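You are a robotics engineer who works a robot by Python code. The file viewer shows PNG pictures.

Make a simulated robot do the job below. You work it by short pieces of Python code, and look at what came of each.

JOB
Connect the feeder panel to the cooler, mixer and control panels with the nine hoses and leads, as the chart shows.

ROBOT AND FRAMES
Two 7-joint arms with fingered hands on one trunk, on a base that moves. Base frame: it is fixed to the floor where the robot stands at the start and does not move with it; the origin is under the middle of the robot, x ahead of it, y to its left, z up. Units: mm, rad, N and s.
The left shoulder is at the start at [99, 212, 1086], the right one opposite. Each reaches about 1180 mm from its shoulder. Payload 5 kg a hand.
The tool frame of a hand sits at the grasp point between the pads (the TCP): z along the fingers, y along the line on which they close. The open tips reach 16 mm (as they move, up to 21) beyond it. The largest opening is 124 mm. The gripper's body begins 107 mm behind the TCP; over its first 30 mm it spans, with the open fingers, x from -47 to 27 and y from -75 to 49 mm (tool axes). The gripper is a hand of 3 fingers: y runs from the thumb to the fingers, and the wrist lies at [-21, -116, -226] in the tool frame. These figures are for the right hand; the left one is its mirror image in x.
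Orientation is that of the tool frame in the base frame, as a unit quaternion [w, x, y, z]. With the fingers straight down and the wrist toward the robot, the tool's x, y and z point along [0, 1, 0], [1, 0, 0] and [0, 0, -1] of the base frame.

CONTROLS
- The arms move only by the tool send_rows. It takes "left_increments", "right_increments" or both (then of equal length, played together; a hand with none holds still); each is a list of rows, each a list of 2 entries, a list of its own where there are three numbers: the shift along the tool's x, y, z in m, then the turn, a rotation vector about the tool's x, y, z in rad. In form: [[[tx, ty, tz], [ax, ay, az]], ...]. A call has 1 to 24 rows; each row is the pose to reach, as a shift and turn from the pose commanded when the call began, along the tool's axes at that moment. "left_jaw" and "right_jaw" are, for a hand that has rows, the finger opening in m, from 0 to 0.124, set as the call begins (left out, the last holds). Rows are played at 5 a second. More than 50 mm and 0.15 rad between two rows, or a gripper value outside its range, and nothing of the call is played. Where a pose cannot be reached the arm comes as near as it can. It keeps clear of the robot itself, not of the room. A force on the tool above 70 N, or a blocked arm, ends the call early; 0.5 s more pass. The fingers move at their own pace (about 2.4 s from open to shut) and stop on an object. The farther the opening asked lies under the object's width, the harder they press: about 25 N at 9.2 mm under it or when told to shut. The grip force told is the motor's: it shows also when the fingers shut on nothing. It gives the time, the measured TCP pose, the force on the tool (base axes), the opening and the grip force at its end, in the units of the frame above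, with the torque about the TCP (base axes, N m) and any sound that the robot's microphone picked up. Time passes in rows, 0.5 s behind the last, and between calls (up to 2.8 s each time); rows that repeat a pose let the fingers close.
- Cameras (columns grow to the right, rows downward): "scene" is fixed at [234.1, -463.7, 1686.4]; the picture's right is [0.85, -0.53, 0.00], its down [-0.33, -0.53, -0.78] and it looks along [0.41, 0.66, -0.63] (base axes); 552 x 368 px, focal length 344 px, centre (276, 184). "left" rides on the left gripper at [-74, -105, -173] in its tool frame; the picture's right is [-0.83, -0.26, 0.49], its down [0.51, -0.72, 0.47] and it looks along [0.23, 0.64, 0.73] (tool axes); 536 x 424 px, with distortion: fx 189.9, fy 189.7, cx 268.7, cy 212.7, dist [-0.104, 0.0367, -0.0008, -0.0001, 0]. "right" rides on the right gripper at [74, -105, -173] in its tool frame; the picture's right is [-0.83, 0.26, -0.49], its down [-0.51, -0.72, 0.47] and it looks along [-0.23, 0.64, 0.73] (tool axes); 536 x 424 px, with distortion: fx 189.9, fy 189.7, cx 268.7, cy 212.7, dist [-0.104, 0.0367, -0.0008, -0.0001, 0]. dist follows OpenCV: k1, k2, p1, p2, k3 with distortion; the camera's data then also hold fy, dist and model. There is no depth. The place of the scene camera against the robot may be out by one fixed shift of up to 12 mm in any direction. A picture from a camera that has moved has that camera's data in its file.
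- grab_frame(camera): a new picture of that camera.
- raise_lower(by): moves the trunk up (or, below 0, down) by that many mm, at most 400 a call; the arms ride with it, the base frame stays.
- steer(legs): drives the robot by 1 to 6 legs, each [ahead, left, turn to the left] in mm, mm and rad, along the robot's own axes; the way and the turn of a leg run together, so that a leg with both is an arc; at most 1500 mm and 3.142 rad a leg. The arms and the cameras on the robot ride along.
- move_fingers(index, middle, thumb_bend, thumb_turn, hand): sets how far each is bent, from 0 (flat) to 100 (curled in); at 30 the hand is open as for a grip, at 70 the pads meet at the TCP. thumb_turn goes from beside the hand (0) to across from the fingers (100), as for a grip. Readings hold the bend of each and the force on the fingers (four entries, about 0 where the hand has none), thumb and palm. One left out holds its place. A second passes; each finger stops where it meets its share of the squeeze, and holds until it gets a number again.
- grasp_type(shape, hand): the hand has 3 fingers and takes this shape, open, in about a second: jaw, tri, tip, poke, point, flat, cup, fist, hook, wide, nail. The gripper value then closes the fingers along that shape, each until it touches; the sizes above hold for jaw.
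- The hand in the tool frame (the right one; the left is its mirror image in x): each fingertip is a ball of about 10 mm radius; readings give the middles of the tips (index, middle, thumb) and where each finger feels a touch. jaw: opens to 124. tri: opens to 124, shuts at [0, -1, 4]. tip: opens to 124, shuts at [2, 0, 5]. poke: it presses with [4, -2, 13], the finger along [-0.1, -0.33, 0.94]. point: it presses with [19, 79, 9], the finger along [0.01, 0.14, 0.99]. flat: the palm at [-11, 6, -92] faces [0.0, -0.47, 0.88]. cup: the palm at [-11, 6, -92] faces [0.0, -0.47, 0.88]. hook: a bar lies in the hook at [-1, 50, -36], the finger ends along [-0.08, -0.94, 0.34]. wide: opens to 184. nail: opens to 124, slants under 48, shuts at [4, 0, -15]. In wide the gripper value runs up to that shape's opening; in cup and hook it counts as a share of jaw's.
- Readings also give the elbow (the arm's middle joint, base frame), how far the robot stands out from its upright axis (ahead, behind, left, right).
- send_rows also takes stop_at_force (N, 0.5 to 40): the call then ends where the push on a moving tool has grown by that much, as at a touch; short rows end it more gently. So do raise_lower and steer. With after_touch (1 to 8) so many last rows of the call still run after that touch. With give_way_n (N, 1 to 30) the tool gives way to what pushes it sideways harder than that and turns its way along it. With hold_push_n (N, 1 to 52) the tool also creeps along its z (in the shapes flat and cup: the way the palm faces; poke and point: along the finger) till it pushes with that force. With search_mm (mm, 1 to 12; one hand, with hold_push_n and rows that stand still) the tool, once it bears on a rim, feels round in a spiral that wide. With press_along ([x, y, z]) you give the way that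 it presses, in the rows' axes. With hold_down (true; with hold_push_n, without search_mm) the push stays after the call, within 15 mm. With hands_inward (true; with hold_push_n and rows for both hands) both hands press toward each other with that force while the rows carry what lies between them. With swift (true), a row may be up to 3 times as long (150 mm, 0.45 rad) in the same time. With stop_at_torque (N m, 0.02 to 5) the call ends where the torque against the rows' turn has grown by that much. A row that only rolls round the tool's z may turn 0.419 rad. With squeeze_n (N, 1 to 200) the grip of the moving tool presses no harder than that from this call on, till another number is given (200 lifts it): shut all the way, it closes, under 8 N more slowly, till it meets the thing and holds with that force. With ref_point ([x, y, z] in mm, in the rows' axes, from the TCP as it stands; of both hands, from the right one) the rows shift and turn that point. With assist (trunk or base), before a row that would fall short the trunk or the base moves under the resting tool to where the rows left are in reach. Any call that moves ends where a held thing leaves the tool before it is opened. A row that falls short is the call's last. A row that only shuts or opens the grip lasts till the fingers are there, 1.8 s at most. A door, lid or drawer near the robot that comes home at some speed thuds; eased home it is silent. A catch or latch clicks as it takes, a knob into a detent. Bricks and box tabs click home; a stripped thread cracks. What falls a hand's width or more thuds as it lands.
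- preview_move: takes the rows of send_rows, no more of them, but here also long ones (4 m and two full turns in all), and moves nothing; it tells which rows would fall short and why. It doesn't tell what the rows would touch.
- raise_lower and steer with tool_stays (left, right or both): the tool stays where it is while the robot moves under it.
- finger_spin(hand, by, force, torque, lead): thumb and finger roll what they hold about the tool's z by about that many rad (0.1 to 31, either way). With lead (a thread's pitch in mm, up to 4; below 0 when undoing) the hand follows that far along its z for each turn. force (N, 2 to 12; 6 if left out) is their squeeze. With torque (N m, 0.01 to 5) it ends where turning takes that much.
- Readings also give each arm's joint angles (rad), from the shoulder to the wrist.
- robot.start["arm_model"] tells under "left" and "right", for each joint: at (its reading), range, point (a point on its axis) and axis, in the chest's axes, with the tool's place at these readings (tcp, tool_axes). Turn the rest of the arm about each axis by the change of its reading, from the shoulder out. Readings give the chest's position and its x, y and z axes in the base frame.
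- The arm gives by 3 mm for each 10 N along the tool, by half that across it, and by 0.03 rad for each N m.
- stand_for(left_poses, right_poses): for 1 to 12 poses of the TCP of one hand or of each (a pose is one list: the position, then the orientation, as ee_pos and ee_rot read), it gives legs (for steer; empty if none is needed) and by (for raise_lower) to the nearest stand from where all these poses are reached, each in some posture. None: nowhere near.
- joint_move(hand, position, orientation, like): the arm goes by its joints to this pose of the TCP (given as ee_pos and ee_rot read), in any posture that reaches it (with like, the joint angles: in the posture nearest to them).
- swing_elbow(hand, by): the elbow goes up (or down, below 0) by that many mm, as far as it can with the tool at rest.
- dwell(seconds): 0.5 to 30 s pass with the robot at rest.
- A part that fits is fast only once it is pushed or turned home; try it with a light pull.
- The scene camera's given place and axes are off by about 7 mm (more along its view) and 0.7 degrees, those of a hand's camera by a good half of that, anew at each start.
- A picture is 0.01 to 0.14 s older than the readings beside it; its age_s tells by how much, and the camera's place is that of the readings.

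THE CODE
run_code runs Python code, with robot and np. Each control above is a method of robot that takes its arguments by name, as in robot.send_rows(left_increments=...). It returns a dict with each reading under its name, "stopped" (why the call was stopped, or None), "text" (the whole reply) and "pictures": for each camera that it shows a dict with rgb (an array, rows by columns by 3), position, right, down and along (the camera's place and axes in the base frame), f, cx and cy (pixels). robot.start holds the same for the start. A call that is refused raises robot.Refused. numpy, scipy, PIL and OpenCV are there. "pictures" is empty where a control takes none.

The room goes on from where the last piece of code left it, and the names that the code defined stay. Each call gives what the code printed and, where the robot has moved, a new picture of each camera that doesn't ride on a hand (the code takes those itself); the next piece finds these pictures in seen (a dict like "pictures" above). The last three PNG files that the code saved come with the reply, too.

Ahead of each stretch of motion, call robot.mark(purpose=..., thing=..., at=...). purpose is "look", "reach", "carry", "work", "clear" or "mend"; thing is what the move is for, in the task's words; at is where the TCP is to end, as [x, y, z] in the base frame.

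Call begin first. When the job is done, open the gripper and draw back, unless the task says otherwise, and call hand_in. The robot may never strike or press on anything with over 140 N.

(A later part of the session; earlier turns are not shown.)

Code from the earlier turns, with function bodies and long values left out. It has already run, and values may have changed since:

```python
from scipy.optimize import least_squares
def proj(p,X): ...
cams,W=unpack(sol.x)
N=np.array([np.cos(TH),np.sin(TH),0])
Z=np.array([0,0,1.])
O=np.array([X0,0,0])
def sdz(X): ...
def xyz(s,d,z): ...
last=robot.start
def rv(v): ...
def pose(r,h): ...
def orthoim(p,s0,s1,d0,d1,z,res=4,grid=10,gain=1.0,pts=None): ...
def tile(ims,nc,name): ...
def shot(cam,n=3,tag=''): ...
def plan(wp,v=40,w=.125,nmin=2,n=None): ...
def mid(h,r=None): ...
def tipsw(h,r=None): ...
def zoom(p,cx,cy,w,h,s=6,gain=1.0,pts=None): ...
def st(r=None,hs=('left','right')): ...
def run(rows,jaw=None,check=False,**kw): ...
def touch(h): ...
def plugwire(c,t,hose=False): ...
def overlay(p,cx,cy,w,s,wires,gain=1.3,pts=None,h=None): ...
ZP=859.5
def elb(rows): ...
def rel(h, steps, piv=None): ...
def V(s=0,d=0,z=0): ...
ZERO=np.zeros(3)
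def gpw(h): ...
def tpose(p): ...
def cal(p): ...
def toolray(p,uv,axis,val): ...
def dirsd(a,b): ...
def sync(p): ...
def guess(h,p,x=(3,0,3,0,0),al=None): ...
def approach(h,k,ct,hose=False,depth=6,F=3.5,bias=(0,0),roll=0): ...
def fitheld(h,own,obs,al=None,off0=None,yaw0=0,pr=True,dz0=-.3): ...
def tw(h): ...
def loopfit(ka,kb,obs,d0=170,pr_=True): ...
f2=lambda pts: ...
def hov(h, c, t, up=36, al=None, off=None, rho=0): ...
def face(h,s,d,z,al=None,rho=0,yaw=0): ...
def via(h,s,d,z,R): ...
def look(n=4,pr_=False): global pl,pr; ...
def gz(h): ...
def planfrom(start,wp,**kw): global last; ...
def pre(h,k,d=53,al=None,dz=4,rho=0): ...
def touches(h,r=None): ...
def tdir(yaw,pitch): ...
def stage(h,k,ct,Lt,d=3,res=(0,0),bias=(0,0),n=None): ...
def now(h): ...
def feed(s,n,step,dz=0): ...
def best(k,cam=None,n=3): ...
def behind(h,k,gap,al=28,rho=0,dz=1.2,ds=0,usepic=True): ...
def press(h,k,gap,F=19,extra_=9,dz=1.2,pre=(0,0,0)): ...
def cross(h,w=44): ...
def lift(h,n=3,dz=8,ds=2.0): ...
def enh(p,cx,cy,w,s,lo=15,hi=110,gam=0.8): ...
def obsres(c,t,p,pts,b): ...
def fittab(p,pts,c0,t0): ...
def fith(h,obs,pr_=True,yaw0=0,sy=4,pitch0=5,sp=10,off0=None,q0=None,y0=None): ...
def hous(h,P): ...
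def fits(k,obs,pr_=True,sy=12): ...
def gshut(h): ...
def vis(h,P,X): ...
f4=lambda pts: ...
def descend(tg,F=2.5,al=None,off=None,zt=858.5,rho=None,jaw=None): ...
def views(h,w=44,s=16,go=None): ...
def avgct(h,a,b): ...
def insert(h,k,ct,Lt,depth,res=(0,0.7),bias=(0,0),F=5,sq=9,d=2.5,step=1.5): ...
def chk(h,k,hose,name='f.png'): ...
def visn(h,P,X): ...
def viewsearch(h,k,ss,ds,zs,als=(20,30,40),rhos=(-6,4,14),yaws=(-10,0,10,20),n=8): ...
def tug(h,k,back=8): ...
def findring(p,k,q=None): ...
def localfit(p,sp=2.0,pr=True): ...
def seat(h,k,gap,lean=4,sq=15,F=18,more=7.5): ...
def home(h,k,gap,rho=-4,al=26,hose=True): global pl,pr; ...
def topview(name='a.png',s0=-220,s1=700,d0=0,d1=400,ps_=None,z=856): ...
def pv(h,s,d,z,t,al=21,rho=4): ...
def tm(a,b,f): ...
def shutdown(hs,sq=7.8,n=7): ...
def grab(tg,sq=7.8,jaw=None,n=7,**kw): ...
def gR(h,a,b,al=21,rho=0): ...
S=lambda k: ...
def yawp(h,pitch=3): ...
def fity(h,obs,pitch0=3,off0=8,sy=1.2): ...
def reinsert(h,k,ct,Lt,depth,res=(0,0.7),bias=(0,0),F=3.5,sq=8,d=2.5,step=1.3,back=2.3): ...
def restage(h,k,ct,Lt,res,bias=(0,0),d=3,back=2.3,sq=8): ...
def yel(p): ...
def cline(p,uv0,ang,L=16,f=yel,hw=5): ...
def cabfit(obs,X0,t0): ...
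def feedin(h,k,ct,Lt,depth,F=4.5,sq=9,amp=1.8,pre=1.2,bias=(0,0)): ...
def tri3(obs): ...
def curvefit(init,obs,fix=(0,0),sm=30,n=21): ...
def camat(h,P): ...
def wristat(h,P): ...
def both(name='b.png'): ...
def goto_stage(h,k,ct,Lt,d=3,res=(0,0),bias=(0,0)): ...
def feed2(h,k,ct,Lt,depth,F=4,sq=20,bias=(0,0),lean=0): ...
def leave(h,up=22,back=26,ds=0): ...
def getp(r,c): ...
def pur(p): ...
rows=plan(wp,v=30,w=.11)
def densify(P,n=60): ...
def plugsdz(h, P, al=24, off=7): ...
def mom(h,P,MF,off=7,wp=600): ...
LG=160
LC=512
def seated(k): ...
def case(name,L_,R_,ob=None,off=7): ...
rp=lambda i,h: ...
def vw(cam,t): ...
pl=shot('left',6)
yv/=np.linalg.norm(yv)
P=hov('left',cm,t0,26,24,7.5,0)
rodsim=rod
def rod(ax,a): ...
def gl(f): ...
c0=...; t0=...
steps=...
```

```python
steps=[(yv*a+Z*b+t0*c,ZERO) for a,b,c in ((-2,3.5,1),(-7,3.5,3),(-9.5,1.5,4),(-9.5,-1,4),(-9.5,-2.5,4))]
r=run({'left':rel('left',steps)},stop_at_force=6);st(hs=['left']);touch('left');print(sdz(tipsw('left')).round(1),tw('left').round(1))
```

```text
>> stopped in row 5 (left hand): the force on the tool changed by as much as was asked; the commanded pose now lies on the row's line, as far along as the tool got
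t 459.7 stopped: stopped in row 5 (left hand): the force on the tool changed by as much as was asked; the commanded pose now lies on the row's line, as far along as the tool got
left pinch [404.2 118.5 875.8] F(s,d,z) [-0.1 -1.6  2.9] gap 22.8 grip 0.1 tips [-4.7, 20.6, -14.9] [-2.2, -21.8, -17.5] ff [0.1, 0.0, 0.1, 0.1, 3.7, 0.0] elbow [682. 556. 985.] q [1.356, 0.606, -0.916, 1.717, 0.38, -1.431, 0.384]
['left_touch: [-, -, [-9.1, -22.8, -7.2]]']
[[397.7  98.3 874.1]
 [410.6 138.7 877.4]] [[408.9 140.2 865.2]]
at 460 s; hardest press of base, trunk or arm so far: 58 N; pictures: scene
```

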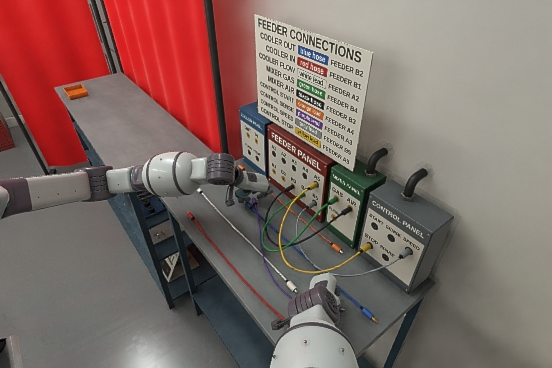

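```python
steps=[(yv*a+Z*b+t0*c,ZERO) for a,b,c in ((0,2,3),(0,2,8),(0,0,10),(0,-3,10),(.5,-4.5,10),(4,-4.5,9.5),(9,-4.5,8),(15,-4.5,5),(21,-4.5,2),(27,-4.5,-1),(33,-4.5,-3.5),(38,-4.5,-5))]
r=run({'left':rel('left',steps)},stop_at_force=7);st(hs=['left']);touch('left');print(sdz(tipsw('left')).round(1),tw('left').round(1))
look(4);both();tile([zoom(pl,262,250,70,70,14,1.5)],1,'z.png')
```

```text
t 463.1 stopped: None
left pinch [389.6  82.9 869.6] F(s,d,z) [-0.2 -0.5 -0.3] gap 23.8 grip 0.1 tips [-4.7, 20.6, -14.9] [-2.2, -21.8, -17.5] ff [0.0, 0.0, 0.0, 0.0, 0.0, 0.1] elbow [654. 533. 985.] q [1.389, 0.538, -0.922, 1.599, 0.365, -1.395, 0.354]
[]
[[383.2  62.7 868. ]
 [396.1 103.1 871.3]] []
left 8 sockets; pinch pic [389.8  82.6 870.8] read [389.6  82.9 869.6]
right 4 sockets; pinch pic [-80.  201.  861.3] read [-78.9 202.2 862.3]
at 463 s; hardest press of base, trunk or arm so far: 58 N; pictures: scene, b.png, z.png
```

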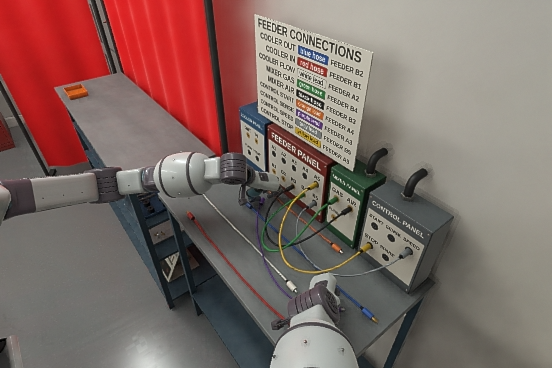

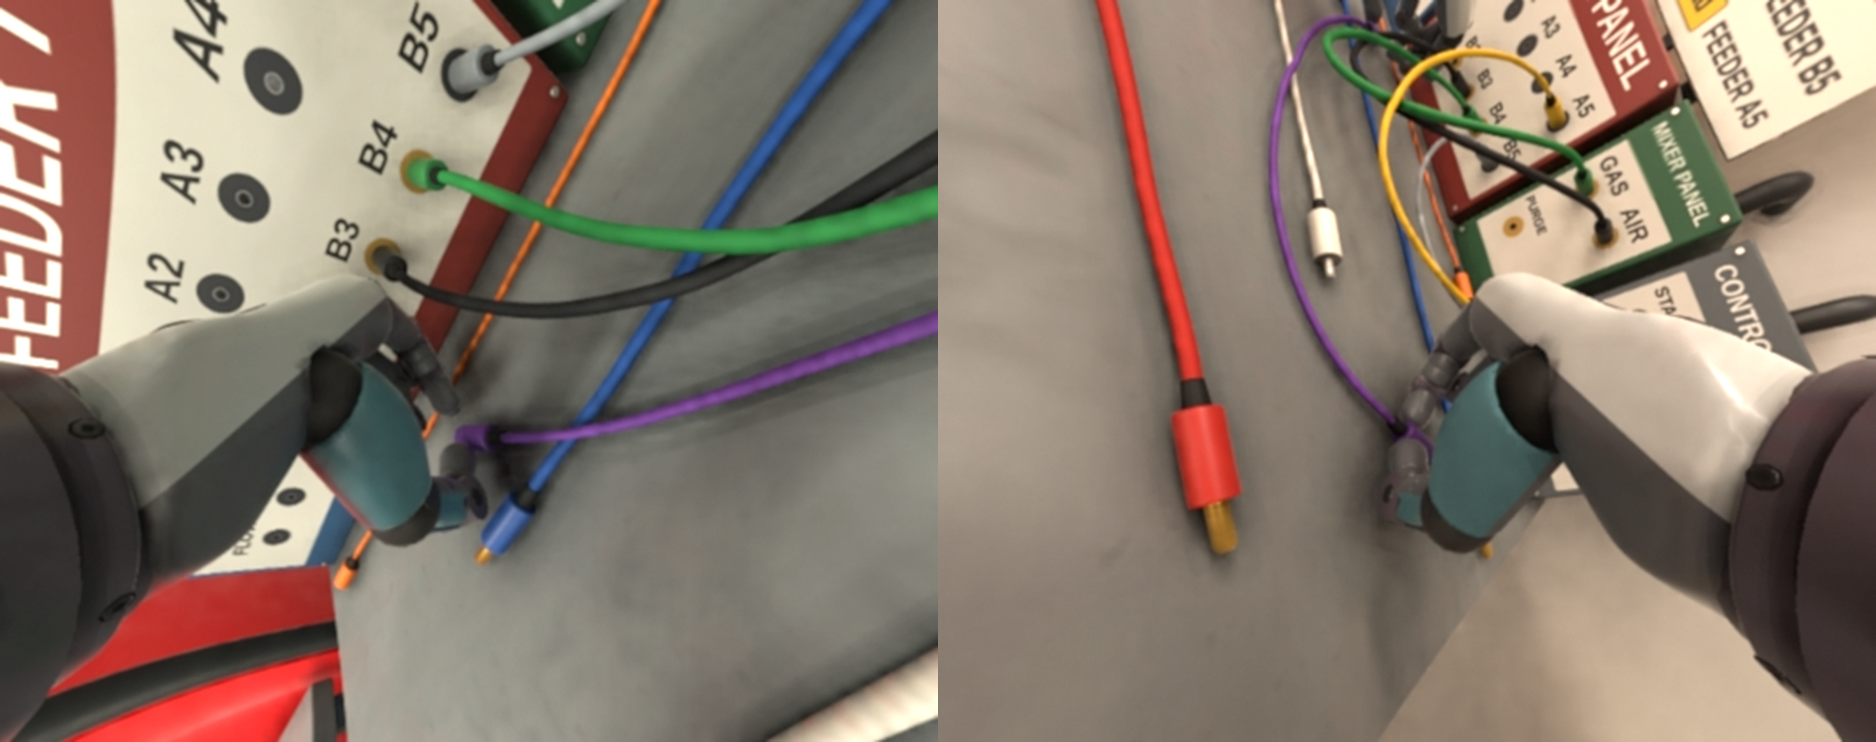

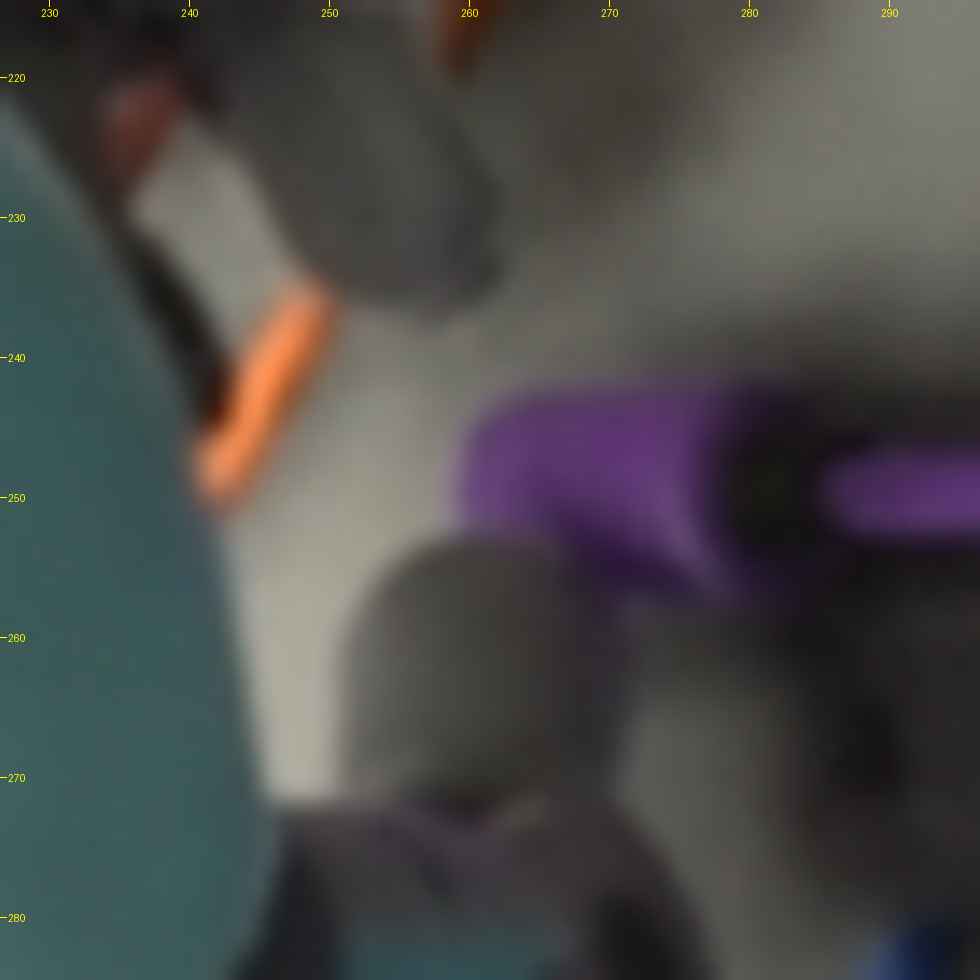

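```python
c1,t1=fittab(pl,[('edge',(269.4,242.2)),('edge',(276.5,241.8)),('edge',(275.8,257.0)),('F',(259,249.5)),('F',(261.5,243.9)),(-25,(285.8,249.9))],xyz(385,95,ZP),dirsd(.75,-.66))
tile([overlay(pl,268,250,60,14,plugwire(c1,t1),1.5)],1,'z.png')
tile([orthoim(cal(pl),240,460,20,220,858,res=5,grid=20,gain=1.35)],1,'a.png')
Pg=hov('left',c1,t1,0,24,8,4);print(sdz(Pg[0]+Pg[1]@mid('left')),hous('left',Pg),sdz(Pg[0]+np.array(last['left_fingertips'])@Pg[1].T).round())
```

```text
table fit centre [385.48  93.74 859.5 ] dir(s,d) 0.6672110443001641 -0.7448687282762543 cost 24.3 [ 0.7  0.  -1.9 -4.8 -1.7  4.1 -1.4  0.  -0.1 -0.3]
[380.14  99.52 862.56] [ 435.58  156.64 1026.34] [[364.  86. 862.]
 [383. 105. 905.]
 [396. 113. 863.]]
at 463 s; hardest press of base, trunk or arm so far: 58 N; pictures: z.png, a.png
```

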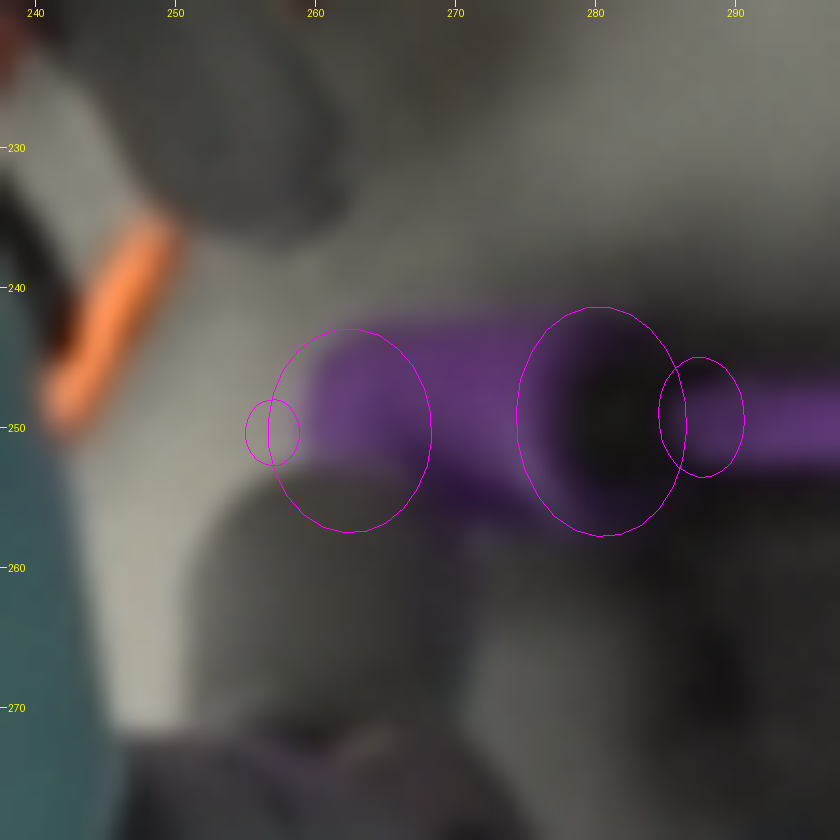

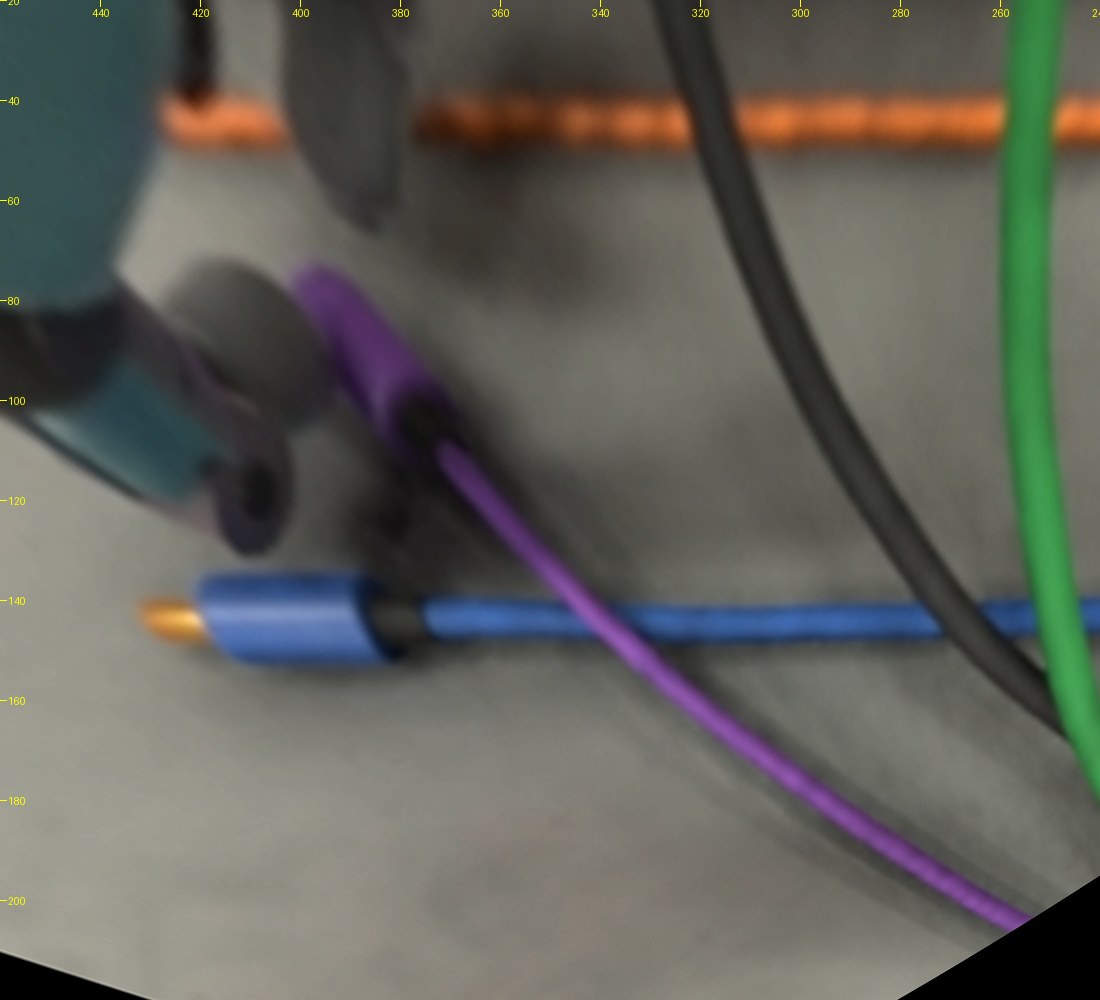

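```python
def fittab2(p,pts,c0,t0,sp=4):
    def mk(x):
        th=rv(Z*np.radians(x[2]))@np.array([t0[0],t0[1],0]);th/=np.linalg.norm(th);a=np.radians(x[3]);t=th*np.cos(a)+Z*np.sin(a)
        c=c0+V(x[0],x[1],0);c[2]=ZP+15*abs(np.sin(a))+x[4];return c,t
    s=least_squares(lambda x:np.array(obsres(*mk(x),p,pts,np.zeros(2))+list(x[:3]/20)+[x[3]/sp,x[4]/.7]),np.r_[0,0,0,-.5,0.]);c,t=mk(s.x);print('table fit centre',sdz(c),'dir',sdz(O+t),'pitch %.1f'%s.x[3],'cost %.1f'%s.cost,s.fun.round(1));return c,t
c1,t1=fittab2(pl,[('edge',(269.4,242.2)),('edge',(276.5,241.8)),('edge',(275.8,257.0)),('F',(259,249.5)),('F',(261.5,243.9)),(-25,(286.8,249.9))],xyz(385,95,ZP),dirsd(.6,-.8))
tile([overlay(pl,268,250,60,14,plugwire(c1,t1),1.5)],1,'z.png')
```

```text
table fit centre [383.06  96.24 860.67] dir [ 0.64 -0.76 -0.11] pitch -6.2 cost 4.0 [-0.5 -0.6 -1.9 -0.3 -0.4  0.5 -0.6 -0.1  0.1  0.1 -1.6 -0.6]
at 463 s; hardest press of base, trunk or arm so far: 58 N; pictures: z.png
```

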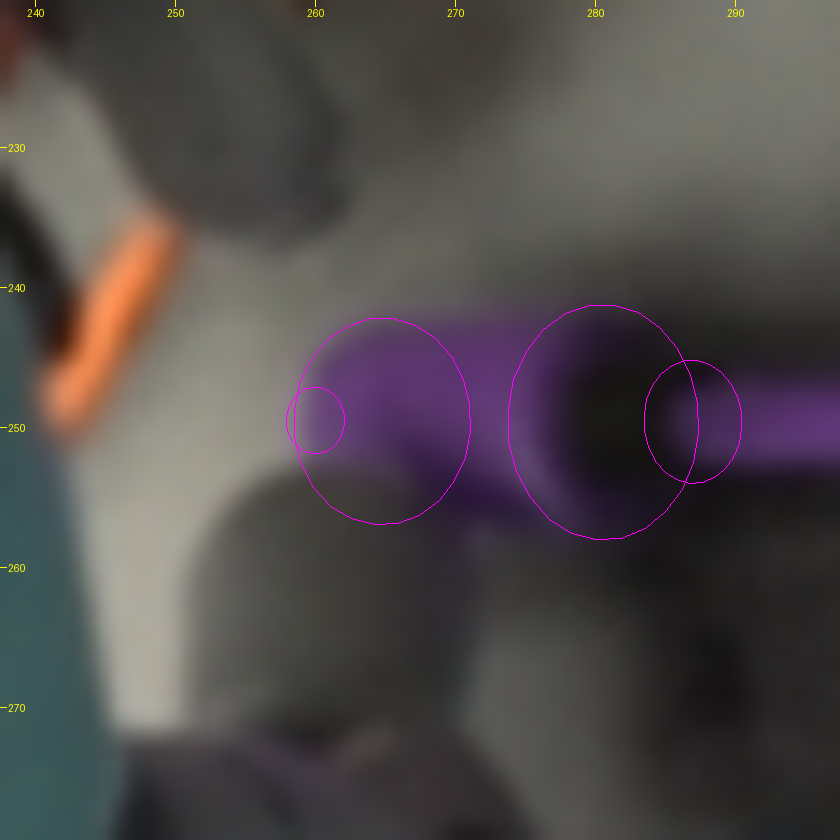

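```python
th=t1.copy();th[2]=0;th/=np.linalg.norm(th)
P=hov('left',c1.copy(),th,8,29,8.3,4)
rows=plan({'left':[P]},v=10,w=.12);elb(rows);print(len(rows['left']))
robot.mark(purpose='mend',thing='purple lead, left plug',at=list(P[0].round(1)))
r=run(rows,stop_at_force=6);st(hs=['left']);touch('left')
look(4);both();tile([zoom(pl,262,248,56,56,16,1.6)],1,'z.png')
```

```text
left 8 rows; elbow min z [655. 537. 985.] end [ 718.  574. 1003.] margin 0.64
8
t 465.1 stopped: None
left pinch [376.7 102.8 869.9] F(s,d,z) [ 1.4 -0.4 -0.3] gap 23.4 grip 0.2 tips [-4.7, 20.6, -14.9] [-2.2, -21.8, -17.5] ff [0.0, 0.0, 0.0, 0.1, 0.0, 0.0] elbow [ 718.  575. 1003.] q [1.365, 0.705, -0.97, 1.707, 0.658, -0.974, -0.133]
[]
left 10 sockets; pinch pic [377.8 102.4 871. ] read [376.7 102.8 869.9]
right 4 sockets; pinch pic [-79.8 200.6 861.9] read [-78.8 201.9 862.9]
at 465 s; hardest press of base, trunk or arm so far: 58 N; pictures: scene, b.png, z.png
```

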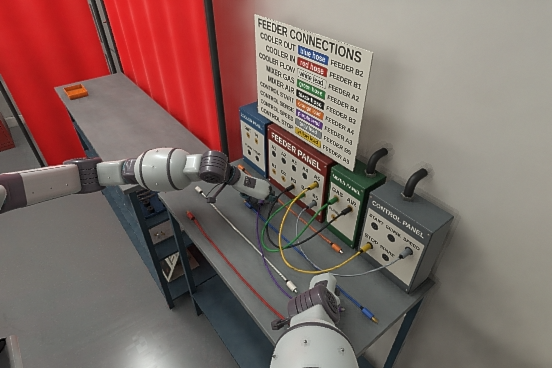

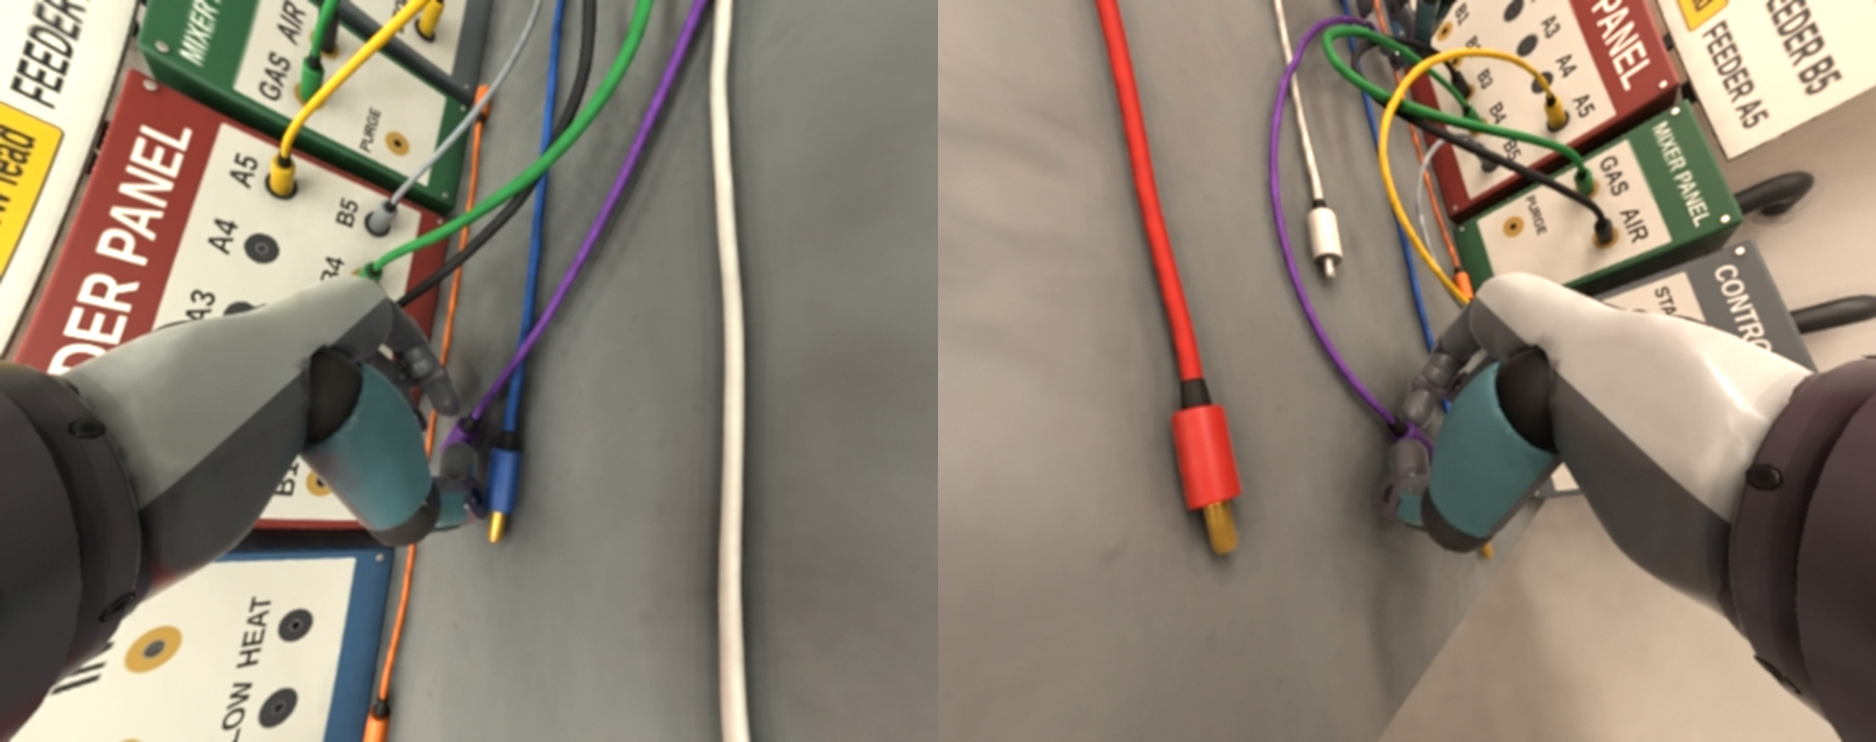

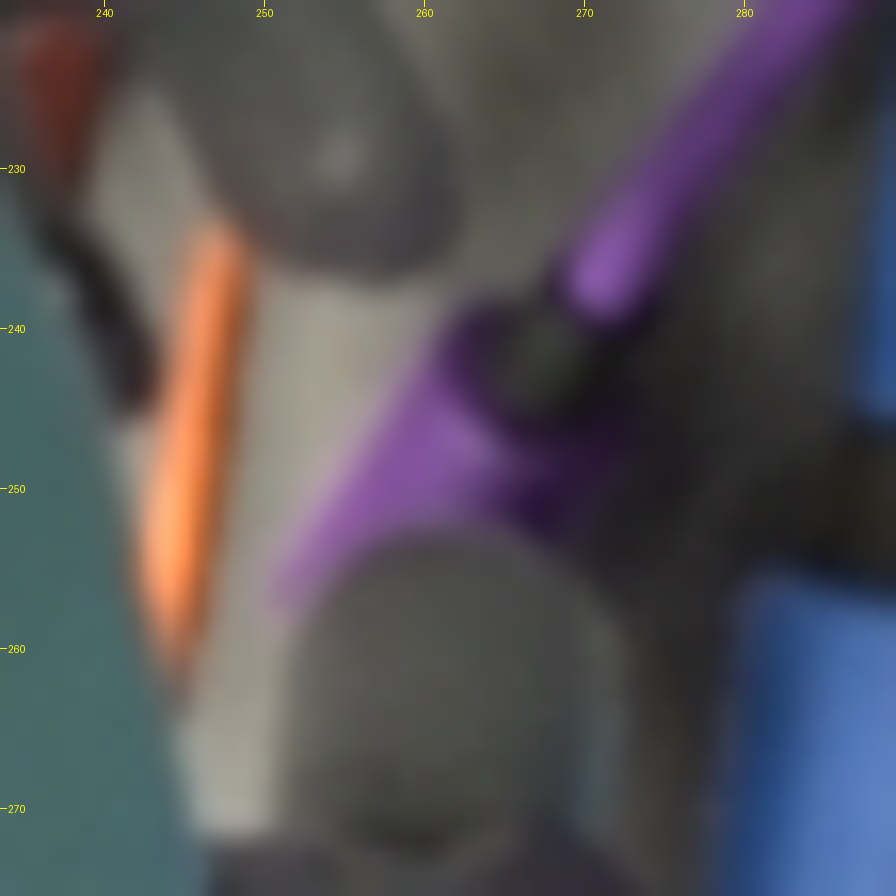

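```python
c2,t2=fittab2(pl,[('edge',(258.5,243.6)),('edge',(252.25,252.6)),('F',(250.1,256.7)),('R',(263.5,237.75)),('edge',(270,252.9)),(-25,(271.2,237.3))],c1,th)
tile([overlay(pl,262,248,56,16,plugwire(c2,t2),1.6)],1,'z.png')
```

```text
table fit centre [384.07  96.8  860.49] dir [ 0.66 -0.75 -0.06] pitch -3.2 cost 1.7 [-0.5  0.4  0.3  0.7  1.   0.8  0.1  0.1  0.   0.1 -0.8  0.2]
at 465 s; hardest press of base, trunk or arm so far: 58 N; pictures: z.png
```

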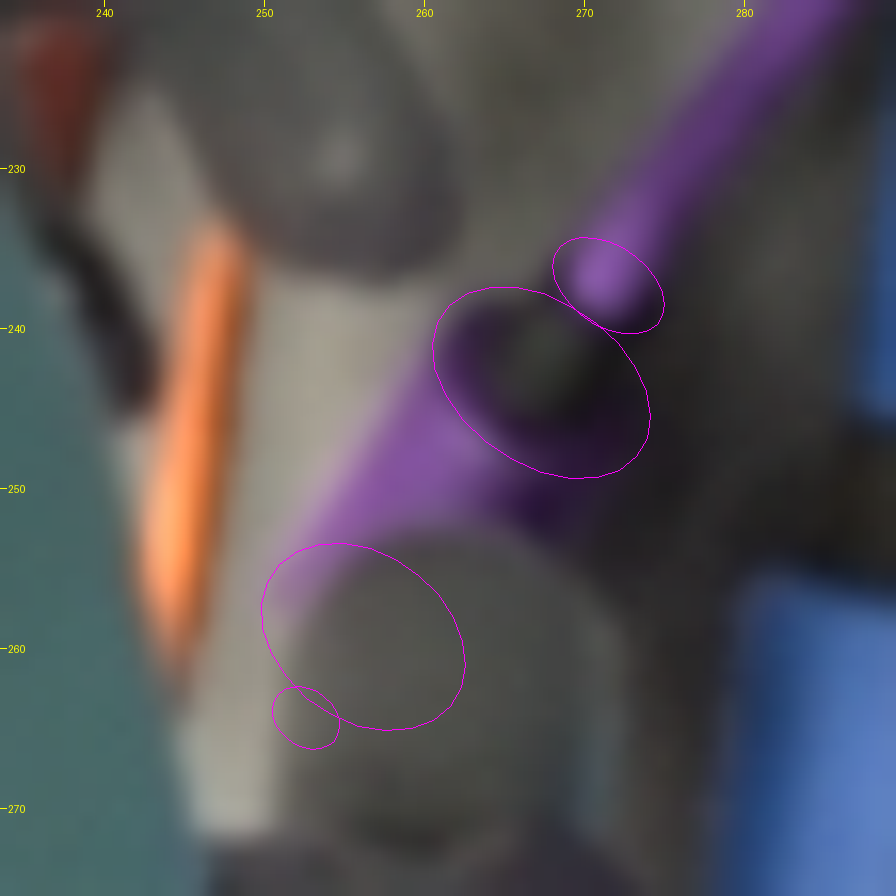

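```python
robot.mark(purpose='mend',thing='purple lead, grip left plug',at=list(hov('left',c2.copy(),t2,0,19,7.5,4)[0].round(1)))
grab({'left':(c2,t2)},al={'left':19},off=7.3)
look(4);pl_tab=pl;tile([zoom(pl,257,248,44,44,20,1.6)],1,'z.png');print(sdz(O+pose(last,'left')[1][:,2]),tw('left'))
```

```text
left shift [ 0.7 -1.2  0. ] turn 13.2
>> stopped in row 4 (left hand): the force on the tool changed by as much as was asked; the commanded pose now lies on the row's line, as far along as the tool got
t 466.6 stopped: stopped in row 4 (left hand): the force on the tool changed by as much as was asked; the commanded pose now lies on the row's line, as far along as the tool got
left pinch [377.4 101.5 861.5] F(s,d,z) [0.5 0.1 0.4] gap 22.4 grip 0.0 tips [-4.7, 20.6, -14.9] [-2.8, -22.1, -16.2] ff [0.0, 0.1, 0.1, 0.1, 0.9, 0.0] elbow [ 713.  566. 1006.] q [1.384, 0.688, -0.934, 1.604, 0.913, -0.993, -0.176]
t 468.7 stopped: None
left pinch [377.5 102.6 861.1] F(s,d,z) [-0.8 -0.5  3.5] gap 10.9 grip 7.9 tips [-6.3, 14.7, -14.4] [-3.2, -16.8, -17.1] ff [6.2, 0.1, 0.0, 0.0, 5.1, 0.0] elbow [ 711.  567. 1006.] q [1.382, 0.688, -0.934, 1.604, 0.911, -0.991, -0.176]
['left_touch: [[-6.6, 7.1, -12.6], -, [-3.9, -9.0, -15.4]]']
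left 8 sockets; pinch pic [377.5 102.1 861.3] read [377.5 102.6 861.1]
right 4 sockets; pinch pic [-80.1 200.8 862. ] read [-80.5 202.5 862.6]
[ 0.13 -0.24 -0.96] [[370.68  97.7  858.12]
 [383.98 107.3  860.42]]
at 469 s; hardest press of base, trunk or arm so far: 58 N; pictures: scene, z.png
```

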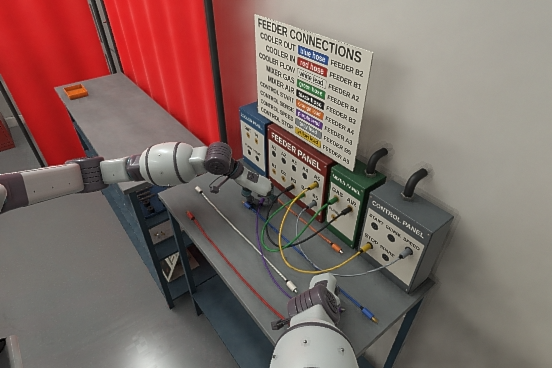

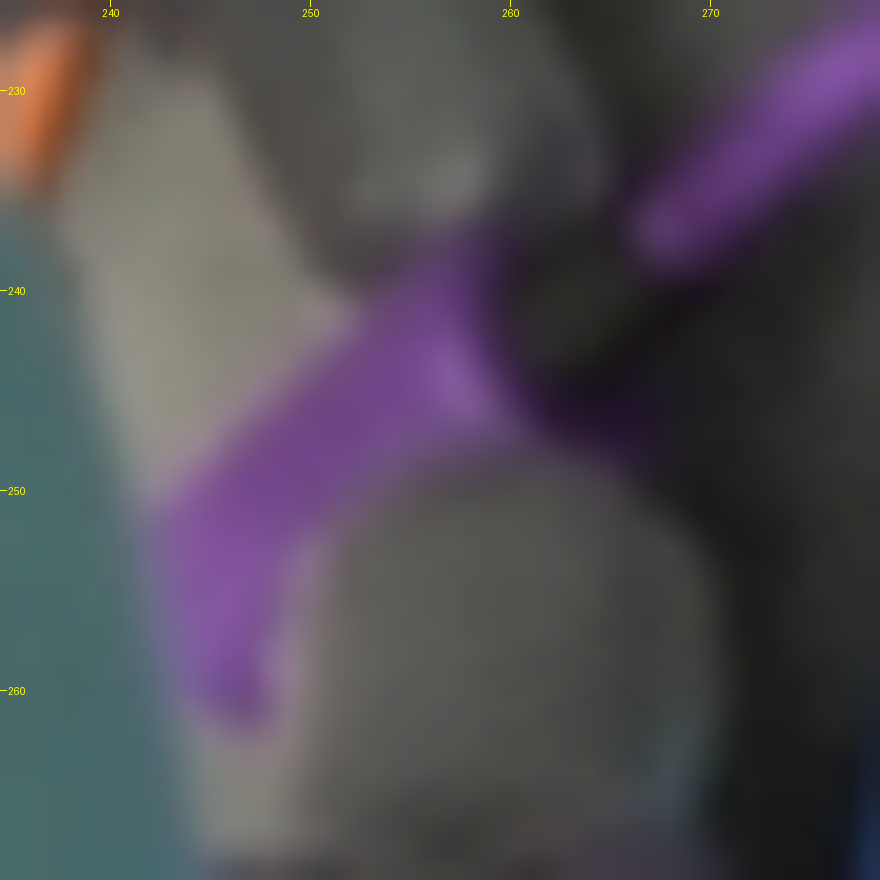

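```python
ptsL=[('edge',(249.5,242.75)),('edge',(244,248.75)),('F',(241.75,252.25)),('F',(244,260)),('F',(247,262.5)),('R',(257.75,236.6)),('R',(267.9,247)),(-25,(267.25,237.4))]
cT,tT=fittab2(pl,ptsL,c2,t2/np.linalg.norm(t2[:2])*[1,1,0]);x0,R0=tpose(pl);HL0=(R0.T@(cT-x0),R0.T@tT);print(HL0,np.degrees(np.arctan2(HL0[1][2],HL0[1][0])))
AL=19;ctL=fity('left',[(pl,ptsL)],0,7.5);AL=24
def ends(s,d,z,az,pitch=0):
    t=np.array([np.sin(np.radians(az))*np.cos(np.radians(pitch)),-np.cos(np.radians(az))*np.cos(np.radians(pitch)),np.sin(np.radians(pitch))]);return np.array([s,d,z])-8*t,t
def ev(Lq,Rq,ob=None,init=None):
    A,tA=ends(*Lq);B,tB=ends(*Rq);X,ma,mb=rodsim(A,tA,B,tB,LG,LC,obst=ob,init=init);o=[]
    for (M,F),t in ((ma,tA),(mb,tB)):
        M=M+np.cross(-8*t,F)+np.cross(7*t,[0,0,-500]);y=np.cross([0,0,1],t);y/=np.linalg.norm(y);o+=[M@y/1000,M@np.cross(t,y)/1000]
    return X,np.array(o)
for Lq in [(200,170,1010,30),(200,170,1010,10),(160,170,1010,20),(160,250,1000,50),(200,250,960,60),(200,300,900,70),(150,330,870,70),(250,250,900,70),(120,300,1000,50),(100,400,1000,100)]:
    X,o=ev(Lq,(-82,43,1004,0));print(Lq,'pitch/yaw moments L,R',o.round(),'lowest',X[X[:,2].argmin()].round(),'far',X[X[:,1].argmax()].round())
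```

```text
table fit centre [383.11  98.65 861.71] dir [ 0.6  -0.79 -0.14] pitch -8.1 cost 6.2 [ 1.8  0.4 -1.2 -0.7  1.2 -0.4  1.   0.5 -0.2 -0.   0.1 -0.2 -2.   0.1]
(array([  1.5 ,  -2.87, -14.57]), array([0.91, 0.08, 0.41])) 23.975956239048493
yaw prior 3.7
left pitch,yaw,off,dy,dz [-3.3   3.33  9.59  0.11  0.05] bias [-0.15 -0.04] cost 7.5 
  tip(27) [399.67  73.55 855.43] +- [0.59 0.95 0.86] dir(s,z) deg [38.1 -6.5] tool c,t [  3.43  -0.29 -10.49] [0.92 0.06 0.38]
(200, 170, 1010, 30) pitch/yaw moments L,R [-26.   4. -26.   5.] lowest [ -1. 268. 941.] far [ 55. 283. 949.]
(200, 170, 1010, 10) pitch/yaw moments L,R [-26.  23. -25.  -5.] lowest [ 13. 266. 945.] far [ 87. 285. 957.]
(160, 170, 1010, 20) pitch/yaw moments L,R [-26.   4. -28.  10.] lowest [-22. 275. 935.] far [ 32. 293. 945.]
(160, 250, 1000, 50) pitch/yaw moments L,R [-26.  -4. -29.  18.] lowest [-59. 284. 930.] far [ 26. 323. 951.]
(200, 250, 960, 60) pitch/yaw moments L,R [-24.  -3. -28.  13.] lowest [ -4. 295. 913.] far [ 52. 307. 922.]
(200, 300, 900, 70) pitch/yaw moments L,R [-17.   6. -30.   9.] lowest [ 39. 318. 881.] far [ 98. 324. 887.]
(150, 330, 870, 70) pitch/yaw moments L,R [-14.  11. -30.  15.] lowest [  8. 341. 860.] far [ 66. 349. 863.]
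(250, 250, 900, 70) pitch/yaw moments L,R [-17.   3. -30.  -1.] lowest [ 90. 281. 882.] far [110. 281. 883.]
(120, 300, 1000, 50) pitch/yaw moments L,R [-27.   6. -30.  20.] lowest [-89. 290. 929.] far [ 15. 355. 966.]
(100, 400, 1000, 100) pitch/yaw moments L,R [-29. -10. -32.  21.] lowest [-105.  288.  925.] far [  92.  399. 1000.]
at 469 s; hardest press of base, trunk or arm so far: 58 N; pictures: none, as the robot has not moved
```

```python
def natural(Lp,Rp,az0=(40,-40),fix=(None,None),pit=(0,0)):
    az=np.array([fix[i] if fix[i] is not None else az0[i] for i in (0,1)],float);idx=[i for i in (0,1) if fix[i] is None];X=None
    for it in range(4):
        X,o=ev((*Lp,az[0],pit[0]),(*Rp,az[1],pit[1]),init=X);e=o[[1,3]][idx]
        if not idx or np.abs(e).max()<1.5: break
        J=[]
        for i in idx:
            a=az.copy();a[i]+=3;J.append((ev((*Lp,a[0],pit[0]),(*Rp,a[1],pit[1]),init=X)[1][[1,3]][idx]-e)/3)
        az[idx]-=np.clip(np.linalg.solve(np.array(J).T,e),-20,20)
    print(Lp,Rp,'az',az.round(),'moments',o.round(),'low',X[X[:,2].argmin()].round(),'far',X[X[:,1].argmax()].round());return az,X
print(ev((377.5,102.6,862,38,-6),(-80,202,861,-41))[1].round())
for Lp,Rp in [((377,103,862),(-80,202,862)),((372,125,900),(-75,203,895)),((330,170,960),(-75,185,960)),((250,180,1005),(-80,120,1002)),((200,170,1010),(-82,43,1006))]: natural(Lp,Rp)
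```

```text
[-14.  12.  -5. -31.]
(377, 103, 862) (-80, 202, 862) az [ 39. -63.] moments [-6.  0. -6. -0.] low [172. 259. 853.] far [113. 265. 854.]
(372, 125, 900) (-75, 203, 895) az [ 39. -59.] moments [-20.   0. -19.  -0.] low [168. 274. 853.] far [129. 277. 855.]
(330, 170, 960) (-75, 185, 960) az [ 34. -38.] moments [-25.   0. -25.  -0.] low [133. 314. 901.] far [133. 314. 901.]
(250, 180, 1005) (-80, 120, 1002) az [30. -9.] moments [-26.   0. -25.  -0.] low [ 56. 313. 940.] far [ 75. 315. 941.]
(200, 170, 1010) (-82, 43, 1006) az [38. 10.] moments [-26.   0. -26.  -0.] low [-11. 265. 943.] far [ 45. 277. 951.]
at 469 s; hardest press of base, trunk or arm so far: 58 N; pictures: none, as the robot has not moved
```

```python
def vaz(h,s,d,z,az,al=22,rho=0): return via(h,s,d,z,gR(h,np.sin(np.radians(az)),-np.cos(np.radians(az)),al,rho))
wp={'left':[vaz('left',377,108,895,39,17,3),vaz('left',345,160,960,35,19,0),vaz('left',255,180,1008,31,20,0),vaz('left',205,172,1012,32,20,0)],
'right':[vaz('right',-79,204,892,-48,24,3),vaz('right',-75,190,958,-38,23,0),vaz('right',-80,120,1006,-8,23,-3),face('right',-82.2,43,1007,23,-6)]}
rows=plan(wp,v=26,w=.10);elb(rows);print(len(rows['left']),hous('right',rows['right'][-1]).round())
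for (p,R),(q,Q) in zip(rows['left'],rows['right']):
    a=plugsdz('left',(p,R),22);b=plugsdz('right',(q,Q));print(a[0].round(),b[0].round(),'chord %.0f'%np.linalg.norm(a[3]-b[3]),np.degrees(np.arctan2([a[1][0],b[1][0]],[-a[1][1],-b[1][1]])).round())
robot.mark(purpose='carry',thing='purple lead to CONTROL SENSE',at=list(rows['right'][-1][0].round(1)))
r=run(rows,jaw={'left':0,'right':0},check=True,squeeze_n=20);st();touch('left');touch('right')
pr=shot('right',2);pl=shot('left',1);localfit(pr,pr=False);localfit(pl,pr=False);both()
tile([zoom(pr,270,248,44,44,20,1.8),zoom(pl,*proj(cal(pl),W['SENSE']-25*N)[0],44,44,20,1.5)],2,'z.png')
```

```text
left 13 rows; elbow min z [ 714.  566. 1010.] end [ 632.  483. 1059.] margin 0.67
right 13 rows; elbow min z [-410.  642. 1220.] end [-310.  521. 1260.] margin 0.57
13 [-129.   45. 1183.]
[378. 104. 867.] [-80. 202. 870.] chord 459 [ 41. -43.]
[376. 108. 883.] [-80. 202. 887.] chord 454 [ 40. -45.]
[370. 119. 904.] [-78. 198. 913.] chord 445 [ 38. -44.]
[362. 132. 924.] [-77. 192. 938.] chord 434 [ 37. -40.]
[352. 145. 941.] [-77. 181. 957.] chord 421 [ 36. -35.]
[337. 156. 957.] [-77. 168. 970.] chord 406 [ 35. -29.]
[319. 164. 971.] [-78. 155. 980.] chord 389 [ 34. -23.]
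[298. 170. 983.] [-79. 140. 989.] chord 371 [ 33. -18.]
[276. 174. 994.] [-80. 119. 996.] chord 354 [ 32. -12.]
[ 253.  175. 1002.] [ -80.   94. 1002.] chord 338 [32. -7.]
[ 230.  174. 1007.] [ -81.   68. 1004.] chord 323 [32. -3.]
[ 213.  173. 1010.] [ -81.   51. 1005.] chord 314 [32. -1.]
[ 205.  172. 1010.] [ -81.   42. 1006.] chord 310 [32. -0.]
t 471.9 stopped: None
left pinch [ 203.9  171.6 1011.6] F(s,d,z) [-1.1  0.6 -0.5] gap 8.3 grip 8.6 tips [-5.0, 13.4, -13.6] [-2.2, -16.8, -17.1] ff [8.6, 0.0, 0.0, 0.0, 8.7, 0.1] elbow [ 632.  484. 1056.] q [1.597, 0.494, -0.997, 1.803, 0.876, -1.335, -0.051]
right pinch [ -81.7   41.9 1006.8] F(s,d,z) [-0.6 -0.3 -0.5] gap 7.1 grip 8.9 tips [5.0, 13.1, -14.1] [3.7, -17.3, -15.8] ff [9.3, 0.0, 0.0, 0.0, 8.8, 0.0] elbow [-312.  523. 1253.] q [2.143, 0.799, -1.747, 1.206, 2.115, -0.976, -1.477]
['left_touch: [[-4.7, 6.0, -14.6], -, [-3.0, -7.2, -16.1]]']
['right_touch: [[3.9, 4.8, -10.7], -, [2.9, -9.2, -11.0]]']
at 473 s; hardest press of base, trunk or arm so far: 58 N; pictures: scene, b.png, z.png
```

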